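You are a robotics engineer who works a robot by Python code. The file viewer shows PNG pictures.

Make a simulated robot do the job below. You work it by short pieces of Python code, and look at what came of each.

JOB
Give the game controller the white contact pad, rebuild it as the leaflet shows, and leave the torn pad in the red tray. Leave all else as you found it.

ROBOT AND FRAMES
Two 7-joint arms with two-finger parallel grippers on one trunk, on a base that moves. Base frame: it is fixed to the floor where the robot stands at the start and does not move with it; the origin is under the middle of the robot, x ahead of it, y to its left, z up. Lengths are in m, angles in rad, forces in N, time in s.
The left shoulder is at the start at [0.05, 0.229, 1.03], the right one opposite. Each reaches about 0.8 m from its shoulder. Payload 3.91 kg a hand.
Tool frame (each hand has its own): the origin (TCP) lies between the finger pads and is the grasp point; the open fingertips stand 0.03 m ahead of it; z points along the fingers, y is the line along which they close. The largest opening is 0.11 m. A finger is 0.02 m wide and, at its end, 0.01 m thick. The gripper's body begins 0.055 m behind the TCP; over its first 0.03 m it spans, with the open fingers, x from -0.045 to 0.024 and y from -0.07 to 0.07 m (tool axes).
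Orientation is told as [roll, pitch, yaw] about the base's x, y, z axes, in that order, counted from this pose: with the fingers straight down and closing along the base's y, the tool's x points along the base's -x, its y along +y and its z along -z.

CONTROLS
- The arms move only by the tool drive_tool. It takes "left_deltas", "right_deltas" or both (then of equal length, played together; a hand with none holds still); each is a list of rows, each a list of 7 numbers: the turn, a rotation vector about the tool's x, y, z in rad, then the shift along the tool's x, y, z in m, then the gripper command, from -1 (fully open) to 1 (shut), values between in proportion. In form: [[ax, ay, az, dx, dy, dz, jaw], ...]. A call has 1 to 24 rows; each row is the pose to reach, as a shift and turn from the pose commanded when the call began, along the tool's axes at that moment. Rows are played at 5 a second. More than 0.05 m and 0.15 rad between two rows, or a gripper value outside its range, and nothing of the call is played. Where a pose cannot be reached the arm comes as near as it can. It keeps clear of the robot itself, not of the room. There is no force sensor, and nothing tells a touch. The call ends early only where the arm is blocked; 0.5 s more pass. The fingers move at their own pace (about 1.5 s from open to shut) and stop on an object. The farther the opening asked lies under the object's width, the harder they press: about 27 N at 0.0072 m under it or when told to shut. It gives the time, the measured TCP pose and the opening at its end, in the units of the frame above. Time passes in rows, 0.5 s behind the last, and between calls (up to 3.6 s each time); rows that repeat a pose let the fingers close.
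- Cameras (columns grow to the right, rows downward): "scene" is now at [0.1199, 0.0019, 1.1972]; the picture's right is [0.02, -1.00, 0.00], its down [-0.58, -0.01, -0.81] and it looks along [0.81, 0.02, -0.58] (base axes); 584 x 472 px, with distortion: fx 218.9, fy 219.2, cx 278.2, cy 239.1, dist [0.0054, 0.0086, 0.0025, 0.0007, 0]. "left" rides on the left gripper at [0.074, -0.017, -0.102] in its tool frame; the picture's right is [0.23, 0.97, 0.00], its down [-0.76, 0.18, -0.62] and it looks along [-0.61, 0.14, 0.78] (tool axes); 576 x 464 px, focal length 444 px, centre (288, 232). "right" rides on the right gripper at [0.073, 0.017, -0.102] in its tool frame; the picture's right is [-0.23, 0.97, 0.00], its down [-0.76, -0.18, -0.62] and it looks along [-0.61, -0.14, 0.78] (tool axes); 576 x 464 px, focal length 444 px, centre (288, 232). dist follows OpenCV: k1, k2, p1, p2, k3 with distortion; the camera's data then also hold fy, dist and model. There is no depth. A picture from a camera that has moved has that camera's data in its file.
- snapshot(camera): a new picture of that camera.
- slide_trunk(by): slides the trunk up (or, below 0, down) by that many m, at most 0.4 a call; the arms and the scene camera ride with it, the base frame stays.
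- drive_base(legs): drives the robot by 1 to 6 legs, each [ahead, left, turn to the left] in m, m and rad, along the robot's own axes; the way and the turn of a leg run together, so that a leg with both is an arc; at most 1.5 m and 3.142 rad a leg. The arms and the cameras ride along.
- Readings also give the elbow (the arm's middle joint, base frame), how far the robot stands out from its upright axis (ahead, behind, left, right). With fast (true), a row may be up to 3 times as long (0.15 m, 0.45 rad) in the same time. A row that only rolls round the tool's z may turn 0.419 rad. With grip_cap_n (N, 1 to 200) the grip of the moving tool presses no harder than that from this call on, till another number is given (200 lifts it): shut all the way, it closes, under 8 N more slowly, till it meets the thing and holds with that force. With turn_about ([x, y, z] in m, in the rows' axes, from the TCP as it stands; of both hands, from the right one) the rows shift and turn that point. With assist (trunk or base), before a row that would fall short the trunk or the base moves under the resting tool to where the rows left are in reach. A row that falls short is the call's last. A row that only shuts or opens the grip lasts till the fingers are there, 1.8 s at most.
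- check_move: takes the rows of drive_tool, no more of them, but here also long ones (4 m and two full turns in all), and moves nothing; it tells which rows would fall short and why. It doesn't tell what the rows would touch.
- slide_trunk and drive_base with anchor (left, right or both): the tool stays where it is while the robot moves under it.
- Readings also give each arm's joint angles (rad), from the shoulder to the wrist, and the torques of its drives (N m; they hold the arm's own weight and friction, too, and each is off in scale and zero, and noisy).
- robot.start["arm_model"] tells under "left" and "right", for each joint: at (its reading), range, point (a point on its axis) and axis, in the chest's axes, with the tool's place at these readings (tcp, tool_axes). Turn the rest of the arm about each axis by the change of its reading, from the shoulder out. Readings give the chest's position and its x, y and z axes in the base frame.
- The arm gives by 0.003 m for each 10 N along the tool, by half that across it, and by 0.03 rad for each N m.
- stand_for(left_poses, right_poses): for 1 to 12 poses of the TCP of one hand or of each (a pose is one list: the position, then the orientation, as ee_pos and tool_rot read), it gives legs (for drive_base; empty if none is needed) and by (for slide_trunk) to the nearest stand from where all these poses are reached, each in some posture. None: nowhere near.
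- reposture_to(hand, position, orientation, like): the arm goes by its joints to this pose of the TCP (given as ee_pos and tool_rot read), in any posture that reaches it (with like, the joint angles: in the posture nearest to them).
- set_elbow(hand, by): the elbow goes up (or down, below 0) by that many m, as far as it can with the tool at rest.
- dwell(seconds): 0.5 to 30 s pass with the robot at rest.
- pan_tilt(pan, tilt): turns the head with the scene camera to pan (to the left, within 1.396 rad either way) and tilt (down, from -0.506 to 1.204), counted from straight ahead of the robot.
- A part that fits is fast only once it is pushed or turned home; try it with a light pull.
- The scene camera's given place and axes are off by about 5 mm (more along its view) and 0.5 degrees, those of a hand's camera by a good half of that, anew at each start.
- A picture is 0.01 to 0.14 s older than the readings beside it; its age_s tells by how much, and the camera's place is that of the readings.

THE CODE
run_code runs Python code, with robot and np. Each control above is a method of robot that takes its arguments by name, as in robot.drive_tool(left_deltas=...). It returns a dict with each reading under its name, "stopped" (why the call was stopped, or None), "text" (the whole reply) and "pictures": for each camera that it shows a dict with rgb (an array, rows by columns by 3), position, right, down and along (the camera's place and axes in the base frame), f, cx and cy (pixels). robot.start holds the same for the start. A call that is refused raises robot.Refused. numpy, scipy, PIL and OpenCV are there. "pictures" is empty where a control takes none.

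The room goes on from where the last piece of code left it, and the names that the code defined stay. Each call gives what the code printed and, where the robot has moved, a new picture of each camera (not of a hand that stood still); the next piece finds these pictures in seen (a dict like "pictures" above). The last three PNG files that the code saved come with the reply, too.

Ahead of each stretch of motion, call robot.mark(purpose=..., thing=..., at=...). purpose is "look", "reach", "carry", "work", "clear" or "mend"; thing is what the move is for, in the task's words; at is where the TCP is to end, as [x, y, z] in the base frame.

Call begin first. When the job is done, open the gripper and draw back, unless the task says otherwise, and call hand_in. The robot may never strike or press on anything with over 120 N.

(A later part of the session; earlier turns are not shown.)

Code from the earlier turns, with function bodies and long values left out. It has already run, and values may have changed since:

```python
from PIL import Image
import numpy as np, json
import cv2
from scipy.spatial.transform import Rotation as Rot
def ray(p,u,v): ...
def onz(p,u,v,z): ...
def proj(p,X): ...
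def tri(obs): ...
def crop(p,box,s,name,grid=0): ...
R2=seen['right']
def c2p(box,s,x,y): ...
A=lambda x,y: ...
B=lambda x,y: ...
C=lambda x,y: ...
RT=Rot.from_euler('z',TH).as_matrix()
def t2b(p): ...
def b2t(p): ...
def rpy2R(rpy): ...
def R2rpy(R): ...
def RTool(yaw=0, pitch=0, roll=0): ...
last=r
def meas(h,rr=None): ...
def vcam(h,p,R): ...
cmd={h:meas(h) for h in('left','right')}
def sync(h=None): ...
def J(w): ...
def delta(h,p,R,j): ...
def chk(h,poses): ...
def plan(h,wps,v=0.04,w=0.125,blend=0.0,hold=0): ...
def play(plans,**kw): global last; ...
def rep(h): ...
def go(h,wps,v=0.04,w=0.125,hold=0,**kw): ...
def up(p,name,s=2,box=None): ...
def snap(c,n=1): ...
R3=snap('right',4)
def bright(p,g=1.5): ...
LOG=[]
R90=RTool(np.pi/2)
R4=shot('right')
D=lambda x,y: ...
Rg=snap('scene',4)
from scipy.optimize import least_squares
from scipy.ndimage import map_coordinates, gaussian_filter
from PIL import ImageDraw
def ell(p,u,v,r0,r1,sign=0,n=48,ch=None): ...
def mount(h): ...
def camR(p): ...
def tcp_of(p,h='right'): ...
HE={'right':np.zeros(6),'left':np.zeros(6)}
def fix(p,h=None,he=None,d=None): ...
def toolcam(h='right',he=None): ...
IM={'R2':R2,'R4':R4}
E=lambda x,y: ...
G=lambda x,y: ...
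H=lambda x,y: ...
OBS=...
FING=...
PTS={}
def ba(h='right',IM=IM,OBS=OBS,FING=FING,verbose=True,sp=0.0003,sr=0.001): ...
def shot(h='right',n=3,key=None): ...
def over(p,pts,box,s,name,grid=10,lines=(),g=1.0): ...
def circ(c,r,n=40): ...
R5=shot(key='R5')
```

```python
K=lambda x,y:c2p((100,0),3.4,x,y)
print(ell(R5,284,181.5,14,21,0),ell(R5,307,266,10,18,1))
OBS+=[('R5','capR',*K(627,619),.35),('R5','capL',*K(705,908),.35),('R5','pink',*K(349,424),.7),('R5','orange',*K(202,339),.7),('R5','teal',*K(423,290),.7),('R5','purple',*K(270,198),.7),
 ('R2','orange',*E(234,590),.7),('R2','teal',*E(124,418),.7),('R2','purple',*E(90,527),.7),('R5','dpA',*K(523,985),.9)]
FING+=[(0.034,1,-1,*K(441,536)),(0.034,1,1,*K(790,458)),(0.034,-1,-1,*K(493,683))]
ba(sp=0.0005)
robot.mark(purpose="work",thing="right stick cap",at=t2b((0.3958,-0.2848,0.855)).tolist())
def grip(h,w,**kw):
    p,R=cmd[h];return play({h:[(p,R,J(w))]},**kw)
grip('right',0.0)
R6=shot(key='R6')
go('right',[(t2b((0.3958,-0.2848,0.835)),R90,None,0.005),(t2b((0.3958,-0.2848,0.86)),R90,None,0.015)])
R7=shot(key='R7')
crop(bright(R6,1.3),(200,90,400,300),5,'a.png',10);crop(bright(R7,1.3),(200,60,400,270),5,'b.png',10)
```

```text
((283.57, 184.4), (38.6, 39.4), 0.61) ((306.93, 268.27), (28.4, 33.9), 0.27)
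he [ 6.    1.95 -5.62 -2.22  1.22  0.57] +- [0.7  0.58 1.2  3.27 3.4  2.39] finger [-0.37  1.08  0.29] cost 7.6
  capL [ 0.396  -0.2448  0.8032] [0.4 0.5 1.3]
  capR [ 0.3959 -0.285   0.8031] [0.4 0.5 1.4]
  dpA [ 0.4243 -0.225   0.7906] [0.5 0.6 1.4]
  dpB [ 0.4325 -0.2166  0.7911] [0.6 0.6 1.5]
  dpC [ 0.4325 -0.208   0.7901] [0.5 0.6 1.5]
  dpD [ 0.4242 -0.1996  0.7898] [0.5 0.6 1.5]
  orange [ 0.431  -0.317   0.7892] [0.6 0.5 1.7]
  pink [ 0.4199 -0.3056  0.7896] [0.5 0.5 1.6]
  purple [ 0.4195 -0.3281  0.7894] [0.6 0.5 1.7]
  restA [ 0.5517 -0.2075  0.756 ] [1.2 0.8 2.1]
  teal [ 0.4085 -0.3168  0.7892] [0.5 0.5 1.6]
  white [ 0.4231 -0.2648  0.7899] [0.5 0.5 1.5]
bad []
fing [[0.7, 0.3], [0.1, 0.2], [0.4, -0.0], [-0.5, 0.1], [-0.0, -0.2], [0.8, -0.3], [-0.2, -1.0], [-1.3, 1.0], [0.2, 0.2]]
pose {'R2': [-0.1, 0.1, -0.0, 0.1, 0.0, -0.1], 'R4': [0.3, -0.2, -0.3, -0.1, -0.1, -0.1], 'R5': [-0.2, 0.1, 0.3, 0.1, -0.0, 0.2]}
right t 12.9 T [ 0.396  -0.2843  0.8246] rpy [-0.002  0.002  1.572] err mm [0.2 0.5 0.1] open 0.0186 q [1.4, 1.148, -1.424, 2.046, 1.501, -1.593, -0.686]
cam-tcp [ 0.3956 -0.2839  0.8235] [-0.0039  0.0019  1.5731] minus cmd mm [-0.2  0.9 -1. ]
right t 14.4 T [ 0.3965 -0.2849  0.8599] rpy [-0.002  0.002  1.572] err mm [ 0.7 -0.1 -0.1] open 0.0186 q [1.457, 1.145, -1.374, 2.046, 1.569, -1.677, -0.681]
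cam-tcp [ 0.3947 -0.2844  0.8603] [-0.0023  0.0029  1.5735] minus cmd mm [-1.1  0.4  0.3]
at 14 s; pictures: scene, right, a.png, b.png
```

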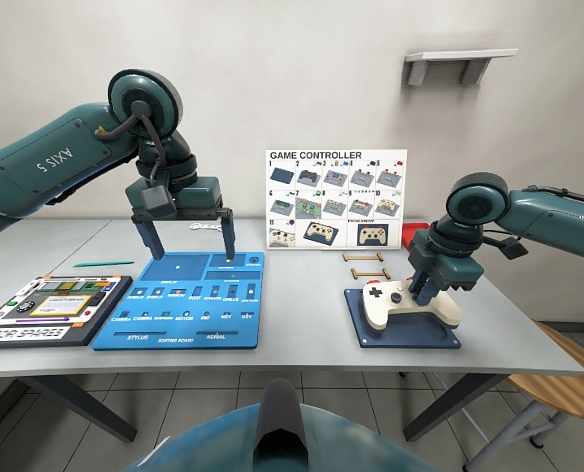

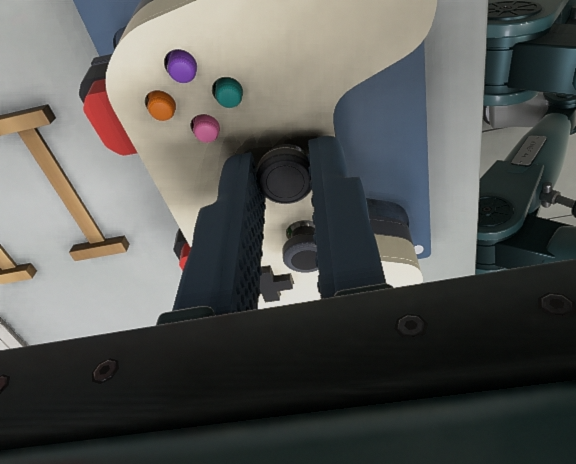

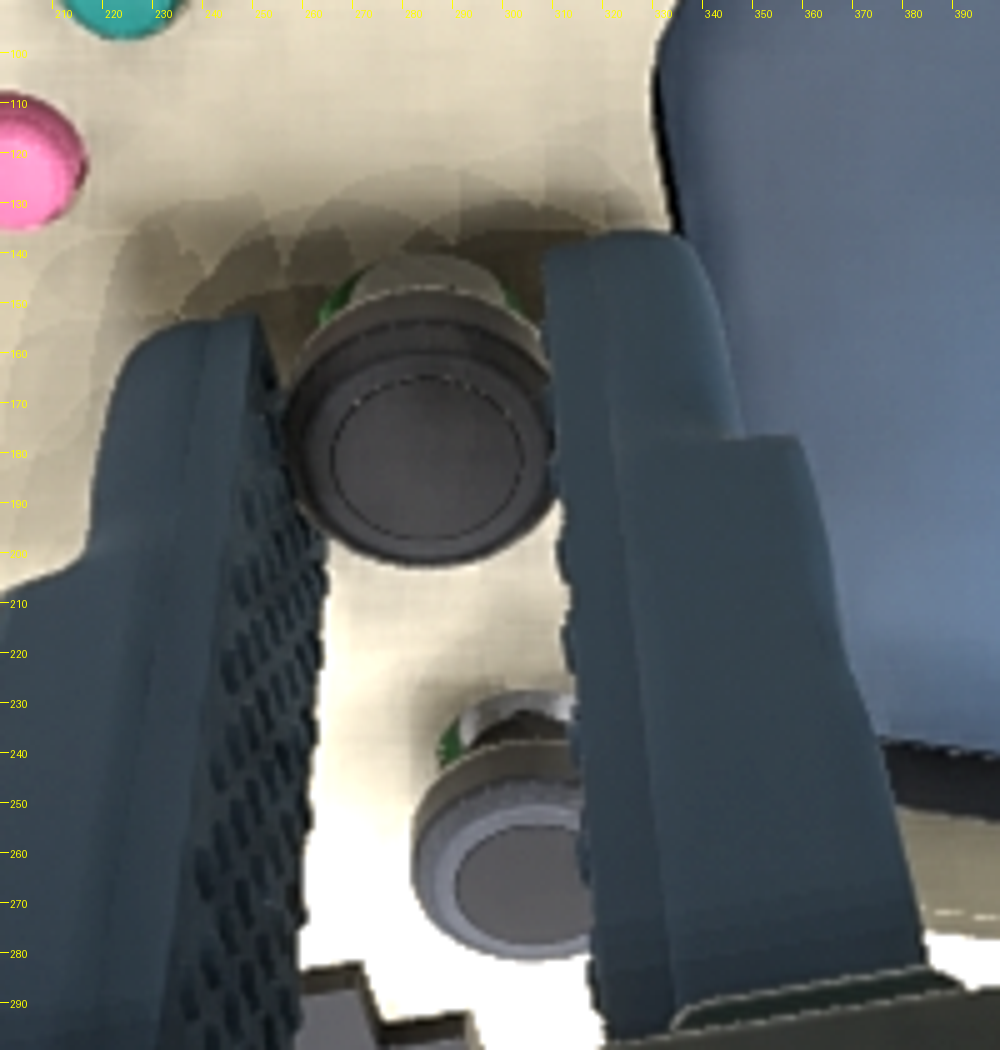

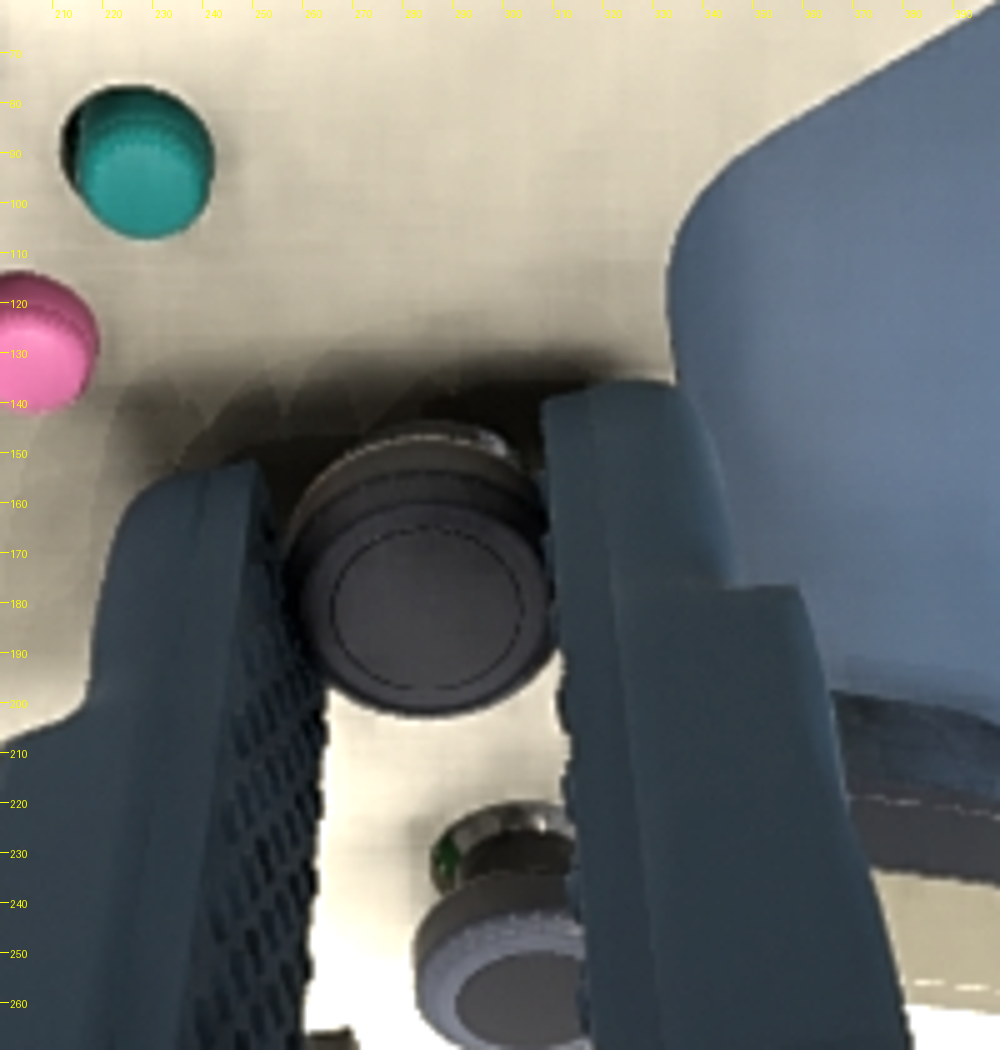

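```python
S7=snap('scene',4)
crop(S7,(335,260,475,360),9,'a.png',10)
crop(bright(R7,1.2),(40,0,480,320),3.2,'b.png',20)
crop(Rg,(335,260,475,360),9,'c.png',10)
```

```text
at 14 s; pictures: a.png, b.png, c.png
```

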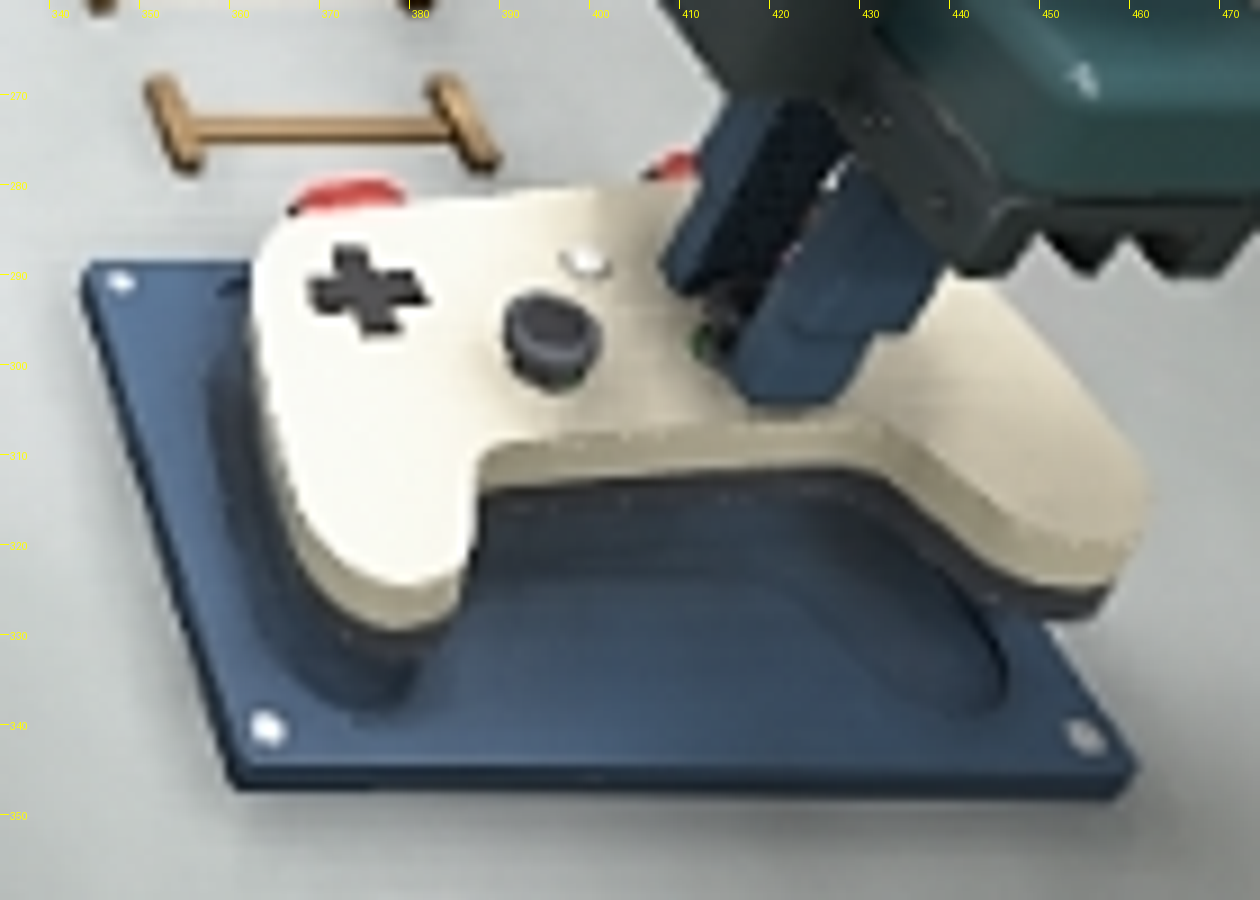

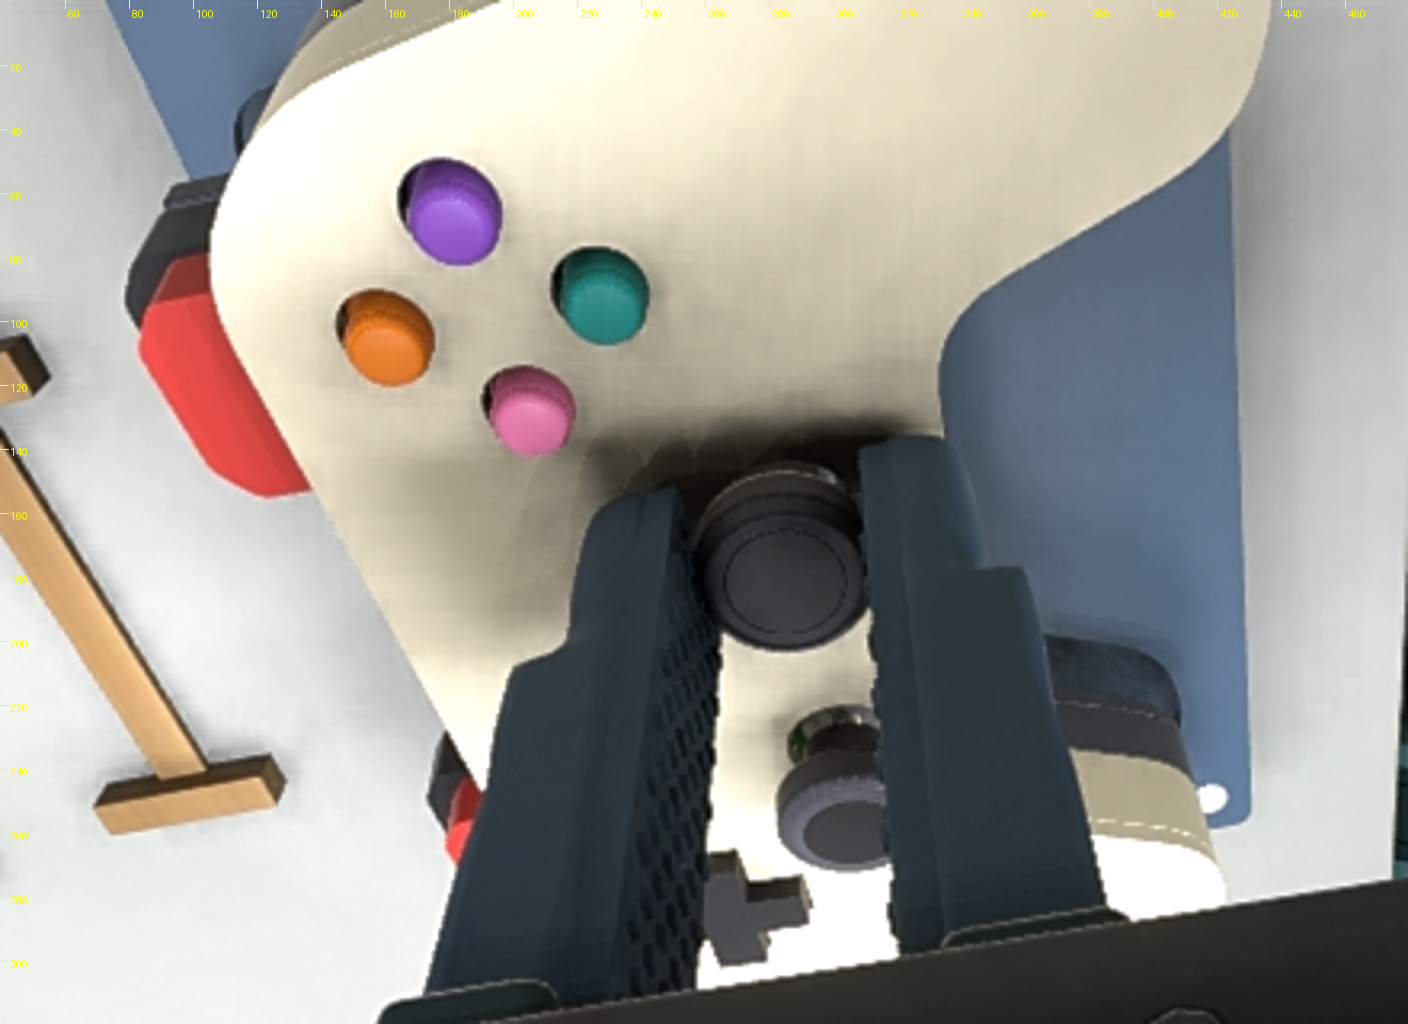

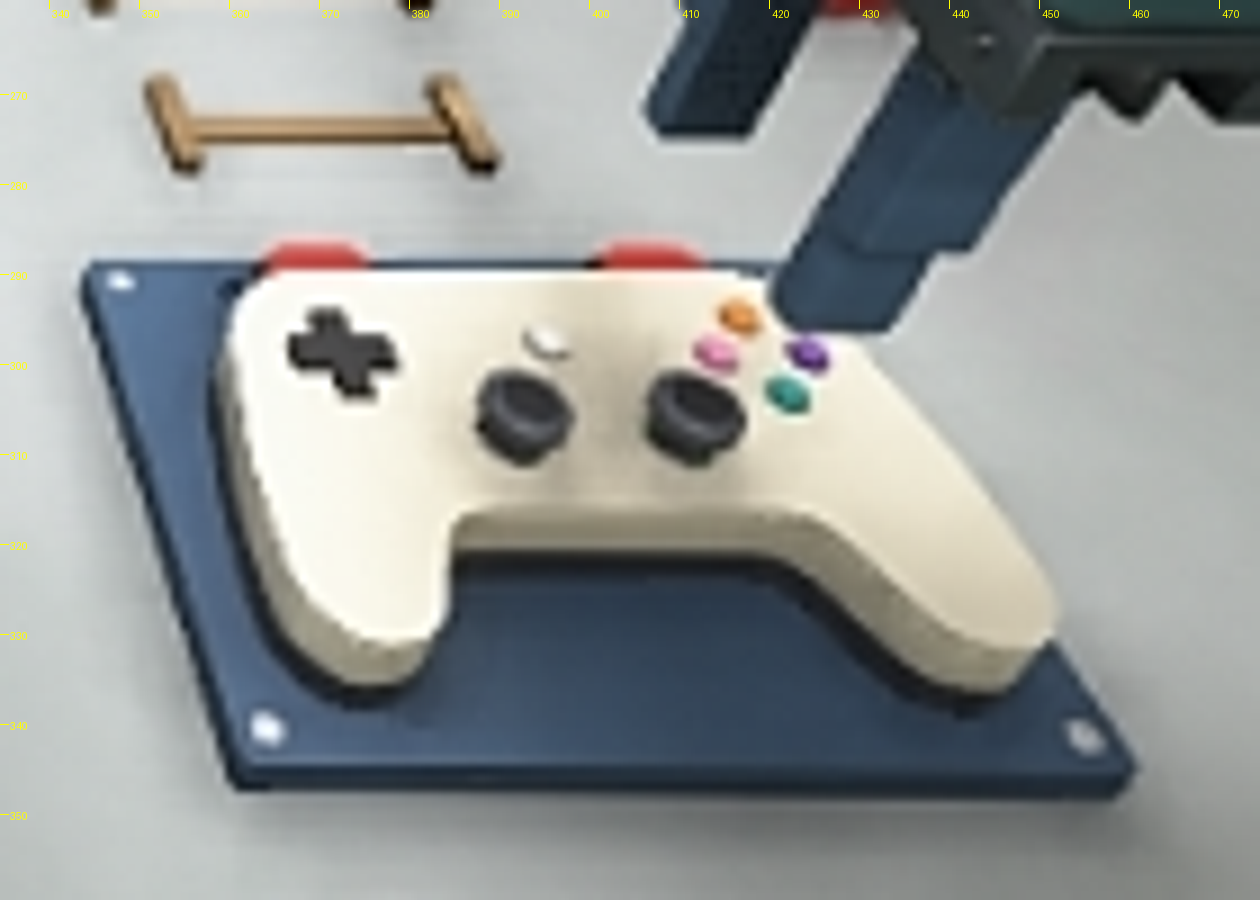

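```python
def ortho(p,z,x0,x1,y0,y1,s=5000,g=1.0,name=None,marks=(),lines=(),grid=0.01,fx=True):
    """top view in table axes: up = +X, left = +Y"""
    c=fix(p) if (fx and 'dist' not in p) else p
    xs=np.arange(x1,x0,-1/s);ys=np.arange(y1,y0,-1/s);XX,YY=np.meshgrid(xs,ys,indexing='ij')
    uv=proj(c,t2b(np.stack([XX.ravel(),YY.ravel(),np.full(XX.size,z)],1))).reshape(*XX.shape,2).astype(np.float32)
    a=cv2.remap(p['rgb'],uv[...,0],uv[...,1],cv2.INTER_CUBIC);a=np.clip(a*float(g),0,255).astype(np.uint8)
    if name:
        im=Image.fromarray(a);d=ImageDraw.Draw(im);f=lambda q:((y1-q[1])*s,(x1-q[0])*s)
        for x in np.arange(np.ceil(x0/grid)*grid,x1,grid): Y=(x1-x)*s;d.line([(0,Y),(8,Y)],fill=(255,255,0));d.text((10,Y-5),'%.0f'%(x*1000),fill=(255,255,0))
        for y in np.arange(np.ceil(y0/grid)*grid,y1,grid): X=(y1-y)*s;d.line([(X,0),(X,8)],fill=(255,255,0));d.text((X-10,10),'%.0f'%(y*1000),fill=(255,255,0))
        for q in marks: X,Y=f(q);d.line([(X-6,Y),(X+6,Y)],fill=(0,255,0));d.line([(X,Y-6),(X,Y+6)],fill=(0,255,0))
        for L in lines: d.line([f(q) for q in L],fill=(255,0,255))
        im.save(name)
    return a
R2['h']='right'
M_=lambda x,y:c2p((40,0),3.2,x,y)
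ob=[('purple',M_(458,222)),('teal',M_(606,306)),('orange',M_(390,349)),('pink',M_(533,420)),('capL',M_(854,832))]
c7=fix(R7);ctr=np.array([0.396,-0.265,0.755])
def rs(x):
    R=Rot.from_rotvec(x[3:]).as_matrix()
    r=[proj(c7,t2b(ctr+x[:3]+R@(PTS[n]-ctr)))[0]-uv for n,uv in ob]
    r.append(proj(c7,t2b(ctr+x[:3]+R@(PTS['capR']-ctr)))[0]-np.array(M_(787,580)))
    r.append(proj(c7,t2b(ctr+x[:3]+R@(np.array([0.4158,-0.1997,0.7902])-ctr)))[0]-np.array(M_(765,962)))
    r[-2]=r[-2]*0.2
    return np.ravel(r)
s=least_squares(rs,[0,0,0.03,0,0,0]);print(s.x,np.degrees(s.x[3:]),s.fun.round(1))
ortho(R2,0.787,0.32,0.48,-0.37,-0.16,name='a.png');ortho(R5,0.787,0.32,0.48,-0.37,-0.16,name='b.png')
```

```text
[ 0.0013 -0.0045  0.0318 -0.1671 -0.0453 -0.0366] [-9.5736 -2.5933 -2.0944] [ 0.5  0.4  0.1 -0.6 -0.1 -0.3 -0.7  0.4 -0.2 -0.3  0.7  1.5  0.3  0.1]
at 14 s; pictures: a.png, b.png
```

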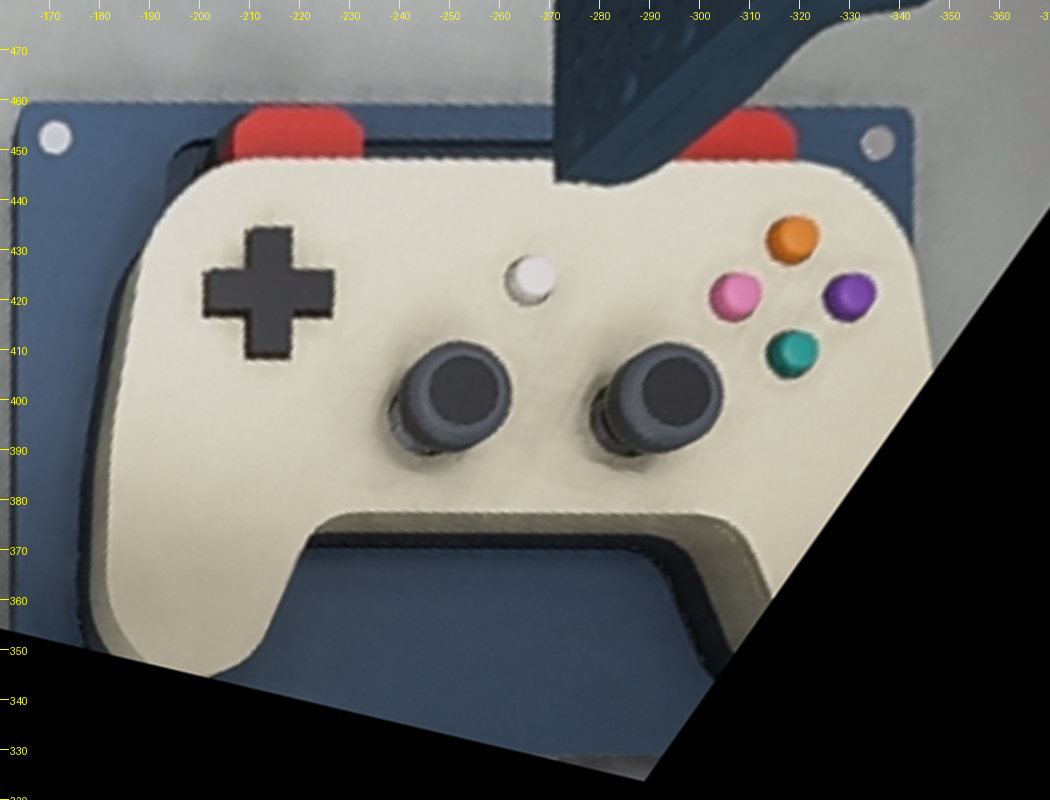

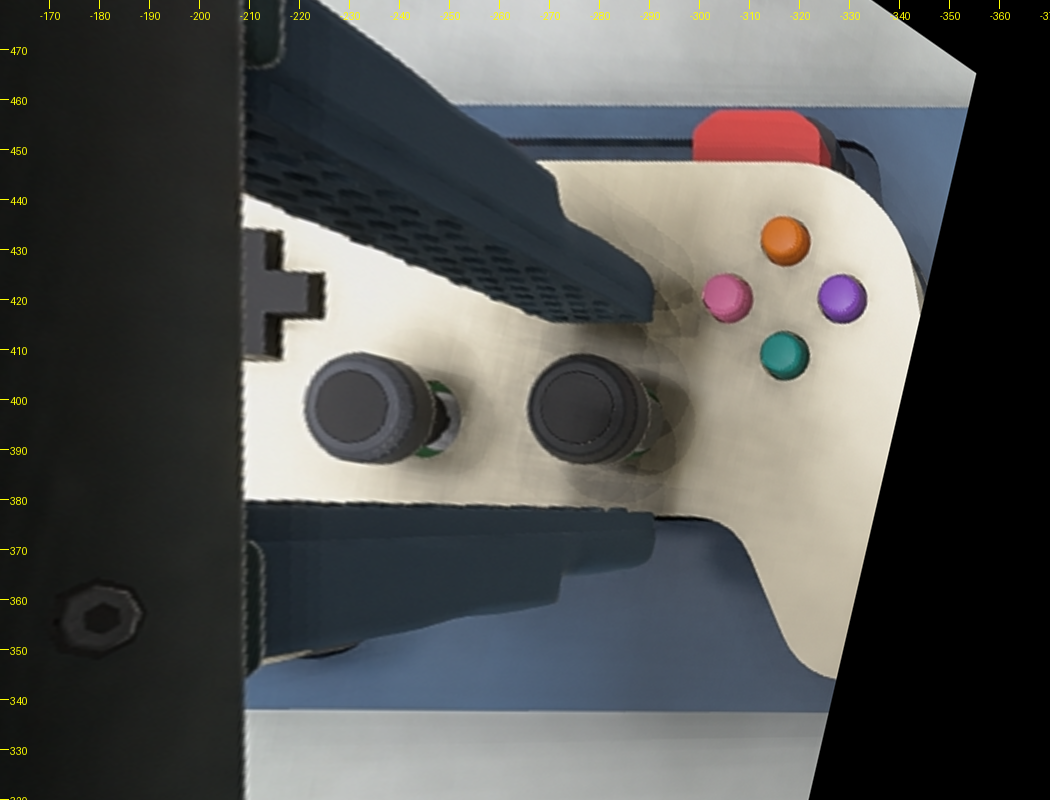

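```python
from scipy.interpolate import splprep,splev
o1=[(110,75),(70,115),(45,160),(28,210),(22,260),(28,305),(42,352),(85,440),(130,530),(245,755)]
o2=[(1098,0),(1092,50),(1075,95),(1050,128),(1020,150),(925,213),(830,275),(800,305),(786,340),(783,370),(788,410),(795,450)]
c5=fix(R5)
O1=np.array([b2t(onz(c5,*K(*q),0.787)) for q in o1]);O2=np.array([b2t(onz(c5,*K(*q),0.787)) for q in o2])
YC=-0.2648
side=np.array([[0.431,-0.1893],[0.420,-0.1865],[0.400,-0.1836],[0.380,-0.1818],[0.362,-0.1815],[0.355,-0.183],[0.349,-0.187]]);side=np.c_[side[:,0],2*YC-side[:,1]-0.0005,np.full(7,.787)]
half=np.vstack([[[O1[-1,0],YC,.787]],O1[::-1],side[1:],O2,[[O2[-1,0],YC,.787]]])
print((half[:,:2]*1000).round(1).tolist())
OUT=np.vstack([half,np.c_[half[::-1,0],2*YC-half[::-1,1],half[::-1,2]]])
def dens(L,st=0.0002):
    s=np.r_[0,np.cumsum(np.linalg.norm(np.diff(L,axis=0),axis=1))];t=np.arange(0,s[-1],st)
    return np.stack([np.interp(t,s,L[:,k]) for k in range(L.shape[1])],1)
OD=dens(OUT)
from scipy.spatial import cKDTree
e7=np.array([M_(*q) for q in [(497,0),(420,32),(330,72),(280,108),(245,152),(220,205),(209,255),(215,305),(235,352),(310,490),(445,735),(1270,0),(1262,60),(1245,110),(1215,148),(1180,173),(1000,280),(965,310),(945,345),(939,385),(944,430),(1210,862),(1170,845),(1100,835)]])
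def xf(x,P): return ctr+x[:3]+(np.asarray(P)-ctr)@Rot.from_rotvec(x[3:]).as_matrix().T
def rs2(x): return cKDTree(proj(c7,t2b(xf(x,OD)))).query(e7)[0]
s2=least_squares(rs2,s.x,x_scale=0.01,diff_step=None,loss='soft_l1');print(s2.x,np.degrees(s2.x[3:]),s2.fun.round(1))
over(R7,[],(40,0,480,320),3.2,'a.png',20,lines=[xf(s2.x,OUT)],g=1.1)
crop(S7,(335,260,475,360),9,'b.png',10)
```

```text
[[447.5, -264.8], [447.5, -267.2], [447.9, -298.4], [448.0, -309.1], [447.9, -318.8], [447.0, -323.4], [445.5, -327.6], [442.8, -331.7], [439.2, -335.5], [435.1, -338.6], [430.2, -340.9], [420.0, -343.6], [400.0, -346.5], [380.0, -348.3], [362.0, -348.6], [355.0, -347.1], [349.0, -343.1], [344.4, -327.2], [345.1, -323.3], [346.8, -319.9], [349.1, -317.6], [351.9, -316.3], [361.0, -312.6], [370.5, -308.8], [373.8, -306.5], [375.7, -303.4], [376.5, -300.4], [376.7, -296.1], [376.8, -291.5], [376.8, -264.8]]
[-0.0003 -0.0044  0.0337 -0.1477 -0.011  -0.0384] [-8.4643 -0.6319 -2.1993] [1.3 1.7 0.4 0.3 0.5 0.2 0.4 0.6 0.2 0.5 0.5 6.  0.8 0.4 0.8 1.4 0.5 0.2
 0.3 1.3 1.1 0.8 0.7 0.2]
at 14 s; pictures: a.png, b.png
```

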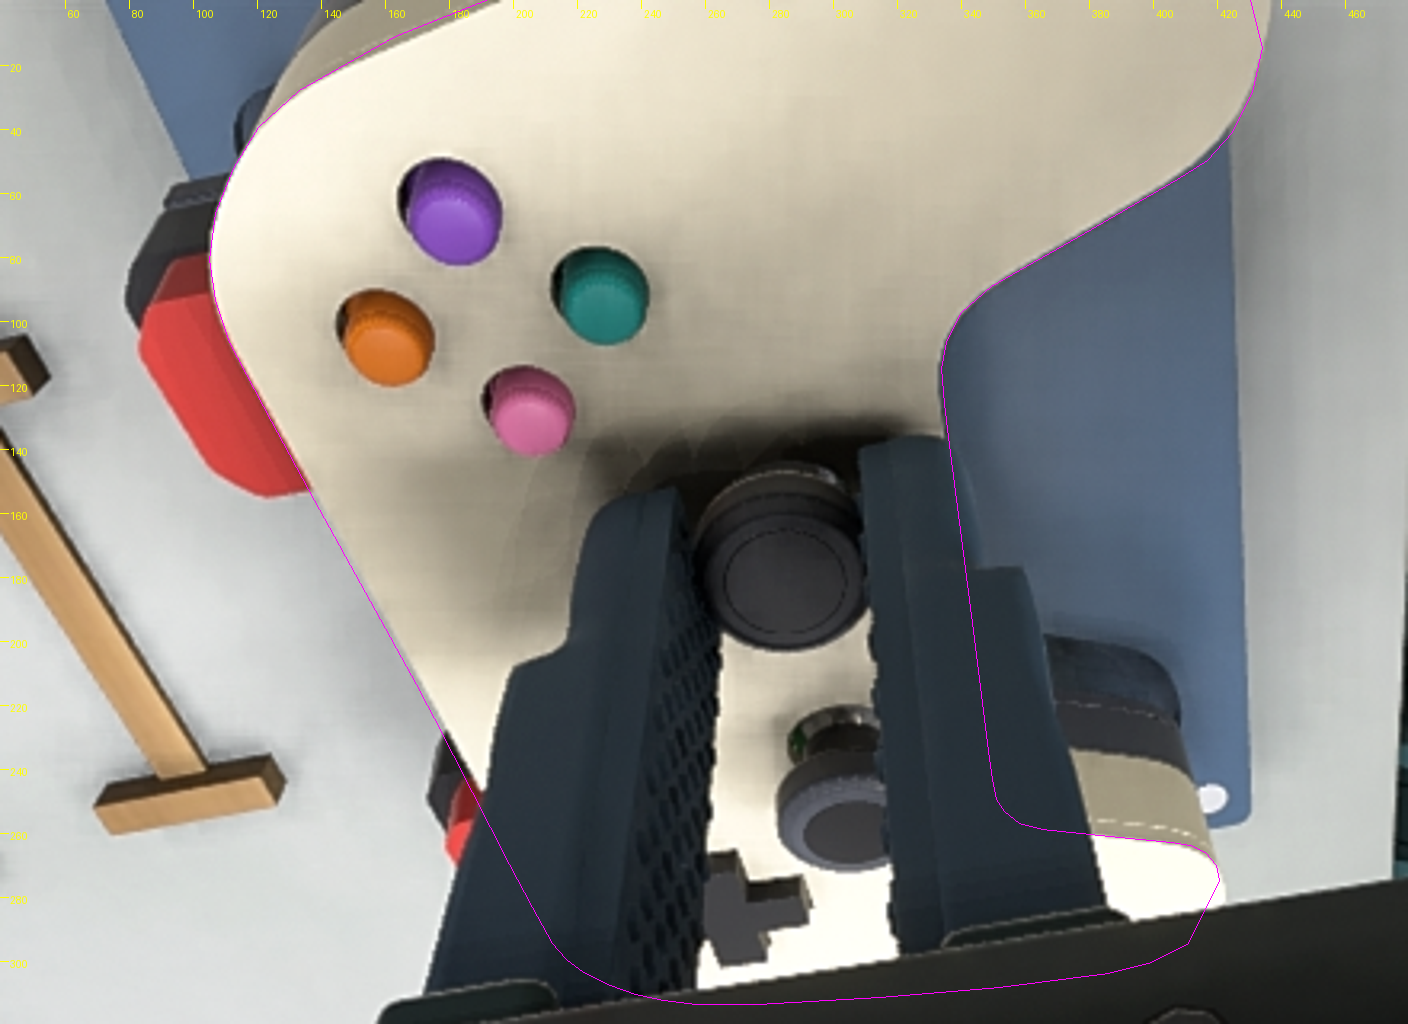

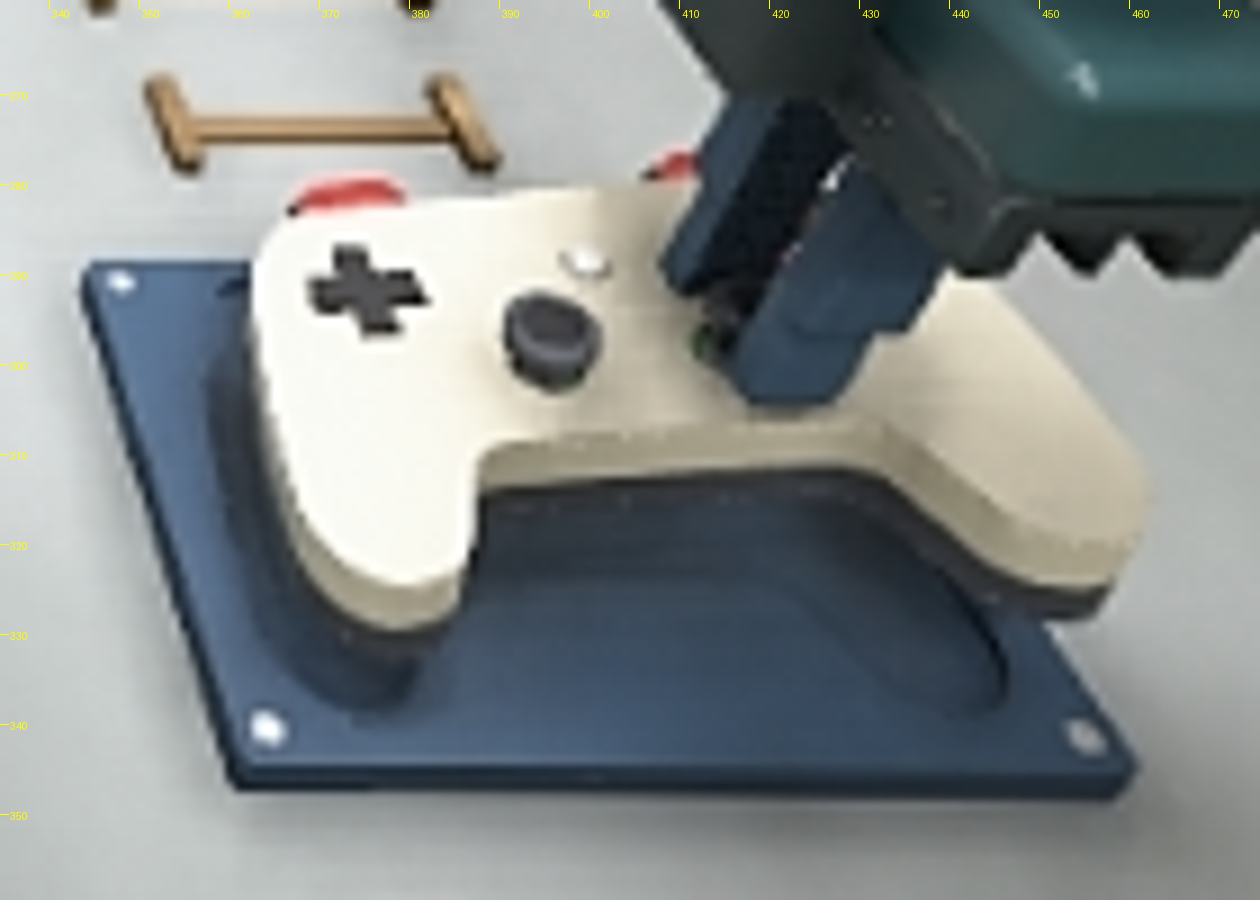

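```python
def hand_for(h,xcur,xdes):
    p,R=cmd[h];pt=b2t(p);Rt=RT.T@R
    Rc=Rot.from_rotvec(xcur[3:]).as_matrix();Rd=Rot.from_rotvec(xdes[3:]).as_matrix()
    pn=ctr+xdes[:3]+Rd@Rc.T@(pt-ctr-xcur[:3]);return t2b(pn),RT@Rd@Rc.T@Rt
xc=s2.x.copy();xc[2]=0.033
p,R=hand_for('right',xc,np.array([0,0,0.009,0,0,0]));print(b2t(p),R2rpy(RT.T@R))
robot.mark(purpose="mend",thing="game controller back into its jig",at=(p-[0,0,0.009]).tolist())
go('right',[(p,R,None)],v=0.007,w=0.04)
R8=shot(key='R8');S8=snap('scene',3)
def fit_outline(p,x0,OD=None,rng=(8,4,2),mask=None,zsig=0.003,verbose=True):
    OD=OUTD if OD is None else OD
    c=fix(p);im=gaussian_filter(p['rgb'].astype(float),(0.6,0.6,0));x=np.array(x0,float)
    ch=im[...,0]+im[...,1]-im[...,2]*0.7
    for rg in rng:
        uv=proj(c,t2b(xf(x,OD)));tg=np.gradient(uv,axis=0);tg/=np.linalg.norm(tg,axis=1)[:,None]+1e-9;nr=np.c_[-tg[:,1],tg[:,0]]
        ok=(uv[:,0]>rg)&(uv[:,0]<575-rg)&(uv[:,1]>rg)&(uv[:,1]<350)
        fm=finger_mask(p);ok[ok]&=~fm[uv[ok,1].astype(int),uv[ok,0].astype(int)]
        if mask is not None: ok&=mask
        idx=np.where(ok)[0];t=np.arange(-rg,rg,0.1)
        q=uv[idx,None]+t[None,:,None]*nr[idx,None];pr=map_coordinates(ch,[q[...,1],q[...,0]],order=1,mode='nearest')
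        g=np.abs(np.gradient(pr,axis=1));k=g.argmax(1);tgt=q[np.arange(len(idx)),k];good=g.max(1)>1.2
        idx=idx[good];tgt=tgt[good]
        f=lambda y:np.r_[((proj(c,t2b(xf(y,OD[idx])))-tgt)*nr[idx]).sum(1),(y[2]-x0[2])/zsig]
        s=least_squares(f,x,x_scale=0.01,loss='cauchy',f_scale=0.6);x=s.x
    if verbose: print('pose mm',(x[:3]*1000).round(2),'deg',np.degrees(x[3:]).round(2),'n',len(idx),'med res',np.median(np.abs(s.fun)).round(2))
    return x
def finger_mask(p,h=None):
    h=h or p.get('h','right');tc=toolcam(h);w=p['open'];m=np.zeros((464,576),np.uint8)
    for sy in(-1,1):
        for (z0,z1,t) in((0.031,0.012,0.011),(0.014,-0.06,0.019)):
            P=[[sx*0.011,sy*(w/2+d),z] for sx in(-1,1) for d in(0,t) for z in(z0,z1)]
            cv2.fillConvexPoly(m,cv2.convexHull(proj(tc,P).astype(np.int32)),1)
    body=[[0,340],[576,252],[576,464],[0,464]] if h=='right' else [[0,246],[576,338],[576,464],[0,464]]
    cv2.fillConvexPoly(m,np.array(body,np.int32),1)
    return cv2.dilate(m,np.ones((9,9),np.uint8))>0
OUTD=dens(OUT,0.001)
x8=fit_outline(R8,[0,0,0.009,0,0,0])
over(R8,[],(40,0,480,320),3.2,'a.png',20,lines=[xf(x8,OUT)],g=1.1)
crop(S8,(335,260,475,360),9,'b.png',10)
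```

```text
[ 0.3976 -0.2908  0.8329] [ 0.0082 -0.1479  1.6086]
right t 15.8 T [ 0.3977 -0.2901  0.8333] rpy [ 0.011 -0.148  1.608] err mm [0.  0.6 0.4] open 0.0186 q [1.367, 1.213, -1.365, 1.998, 1.628, -1.52, -0.834]
cam-tcp [ 0.3972 -0.2903  0.8336] [ 0.0104 -0.149   1.6071] minus cmd mm [-0.4  0.5  0.7]
pose mm [-0.41  0.74  9.89] deg [0.29 1.64 0.77] n 164 med res 0.36
at 16 s; pictures: scene, right, a.png, b.png
```

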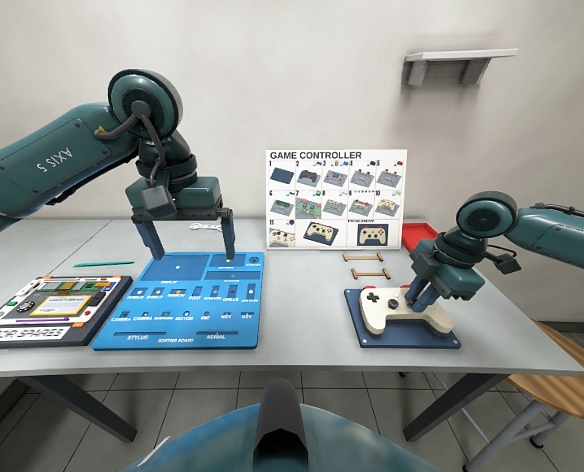

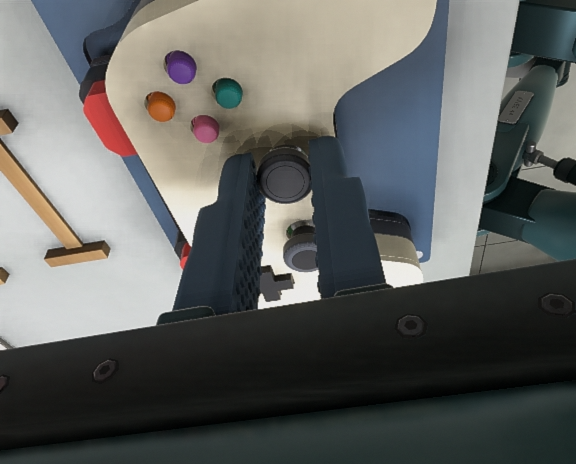

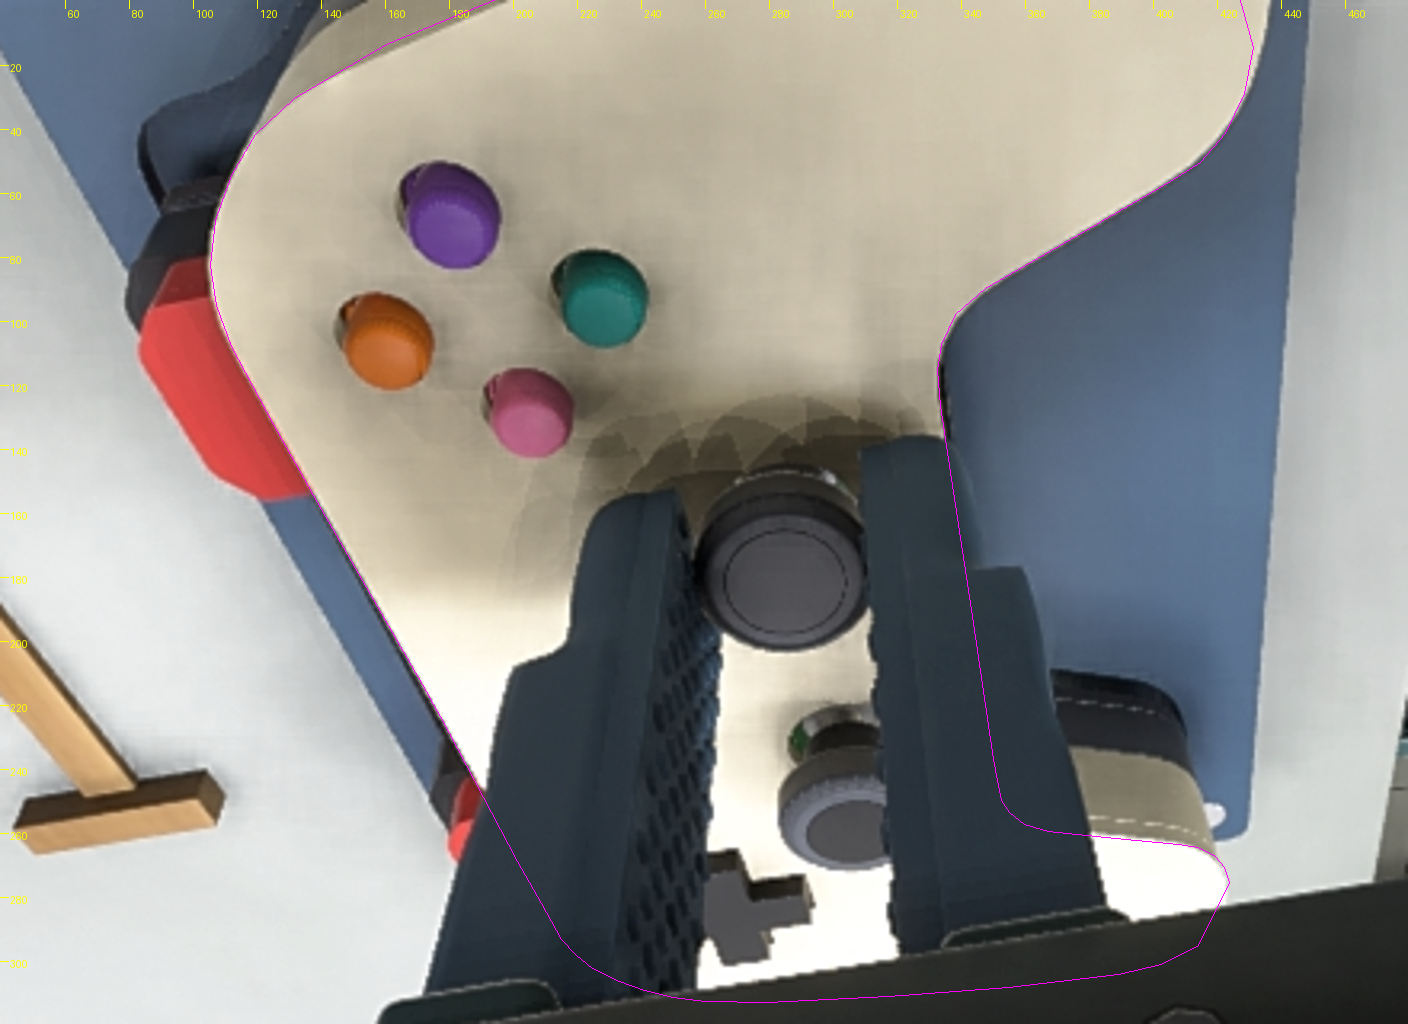

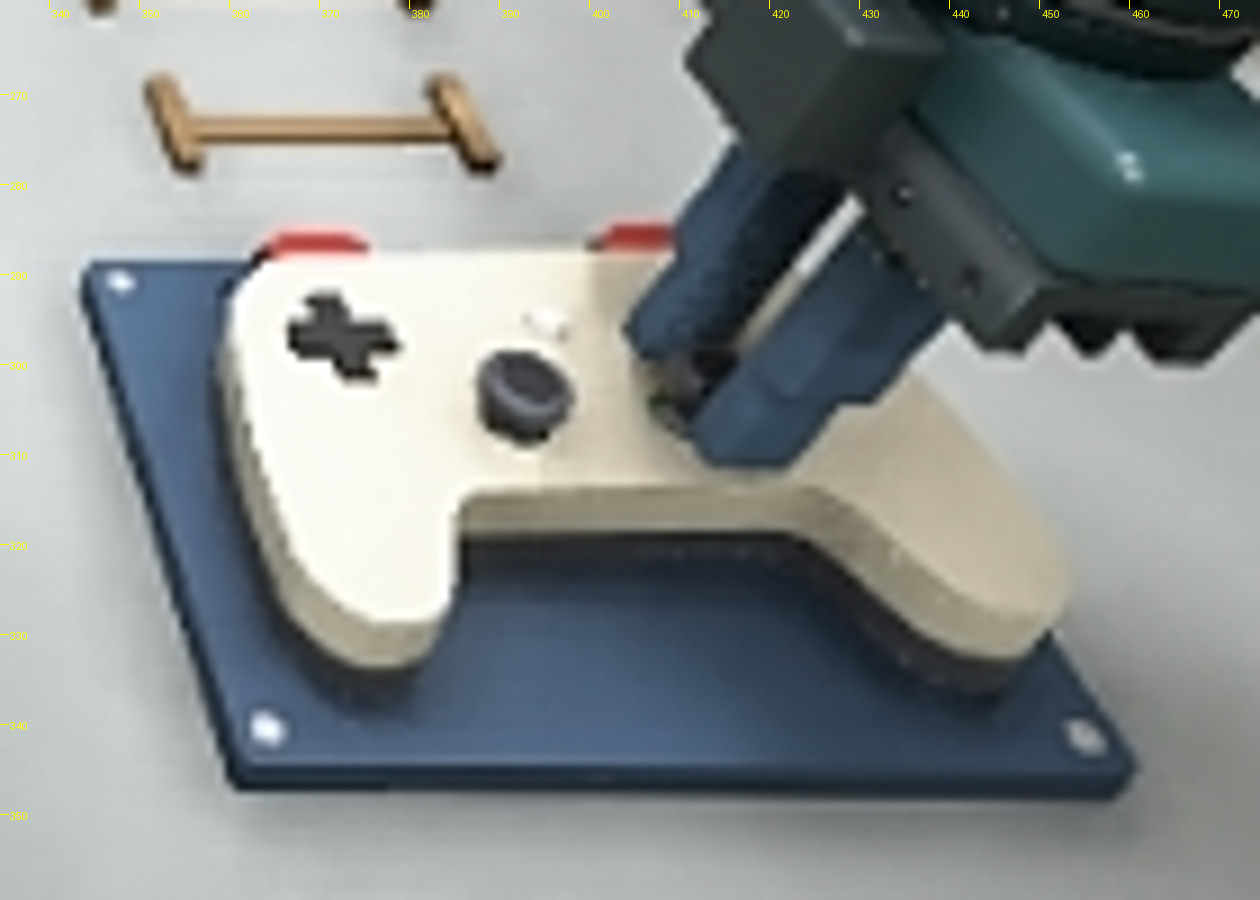

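```python
p,R=cmd['right']
pg=t2b((0.3958,-0.2848,0.8245))
go('right',[(p+t2b((0,-0.0004,0))-t2b((0,0,0))-[0,0,0.0085],R,None,0.003),(pg,R90,None,0.003)],w=0.05)
R9=shot(key='R9');S9=snap('scene',3)
x9=fit_outline(R9,[0,0,0.0,0,0,0]);x6=fit_outline(R6,[0,0,0.0,0,0,0])
a=np.abs(R9['rgb'].astype(int)-R6['rgb']).clip(0,80)*3
Image.fromarray(np.hstack([R9['rgb'],a.astype(np.uint8)])).save('a.png')
crop(S9,(335,260,475,360),9,'b.png',10)
```

```text
right t 17.5 T [ 0.3959 -0.2844  0.8261] rpy [-0.002 -0.004  1.567] err mm [0.1 0.4 1.6] open 0.0186 q [1.393, 1.15, -1.417, 2.044, 1.503, -1.59, -0.682]
cam-tcp [ 0.3965 -0.2841  0.826 ] [-0.0024 -0.004   1.5657] minus cmd mm [0.7 0.7 1.5]
pose mm [1.17 0.67 0.81] deg [ 0.8  -0.64 -0.13] n 145 med res 0.25
pose mm [-0.97  0.72  2.34] deg [2.28 1.32 0.55] n 144 med res 0.26
at 18 s; pictures: scene, right, a.png, b.png
```

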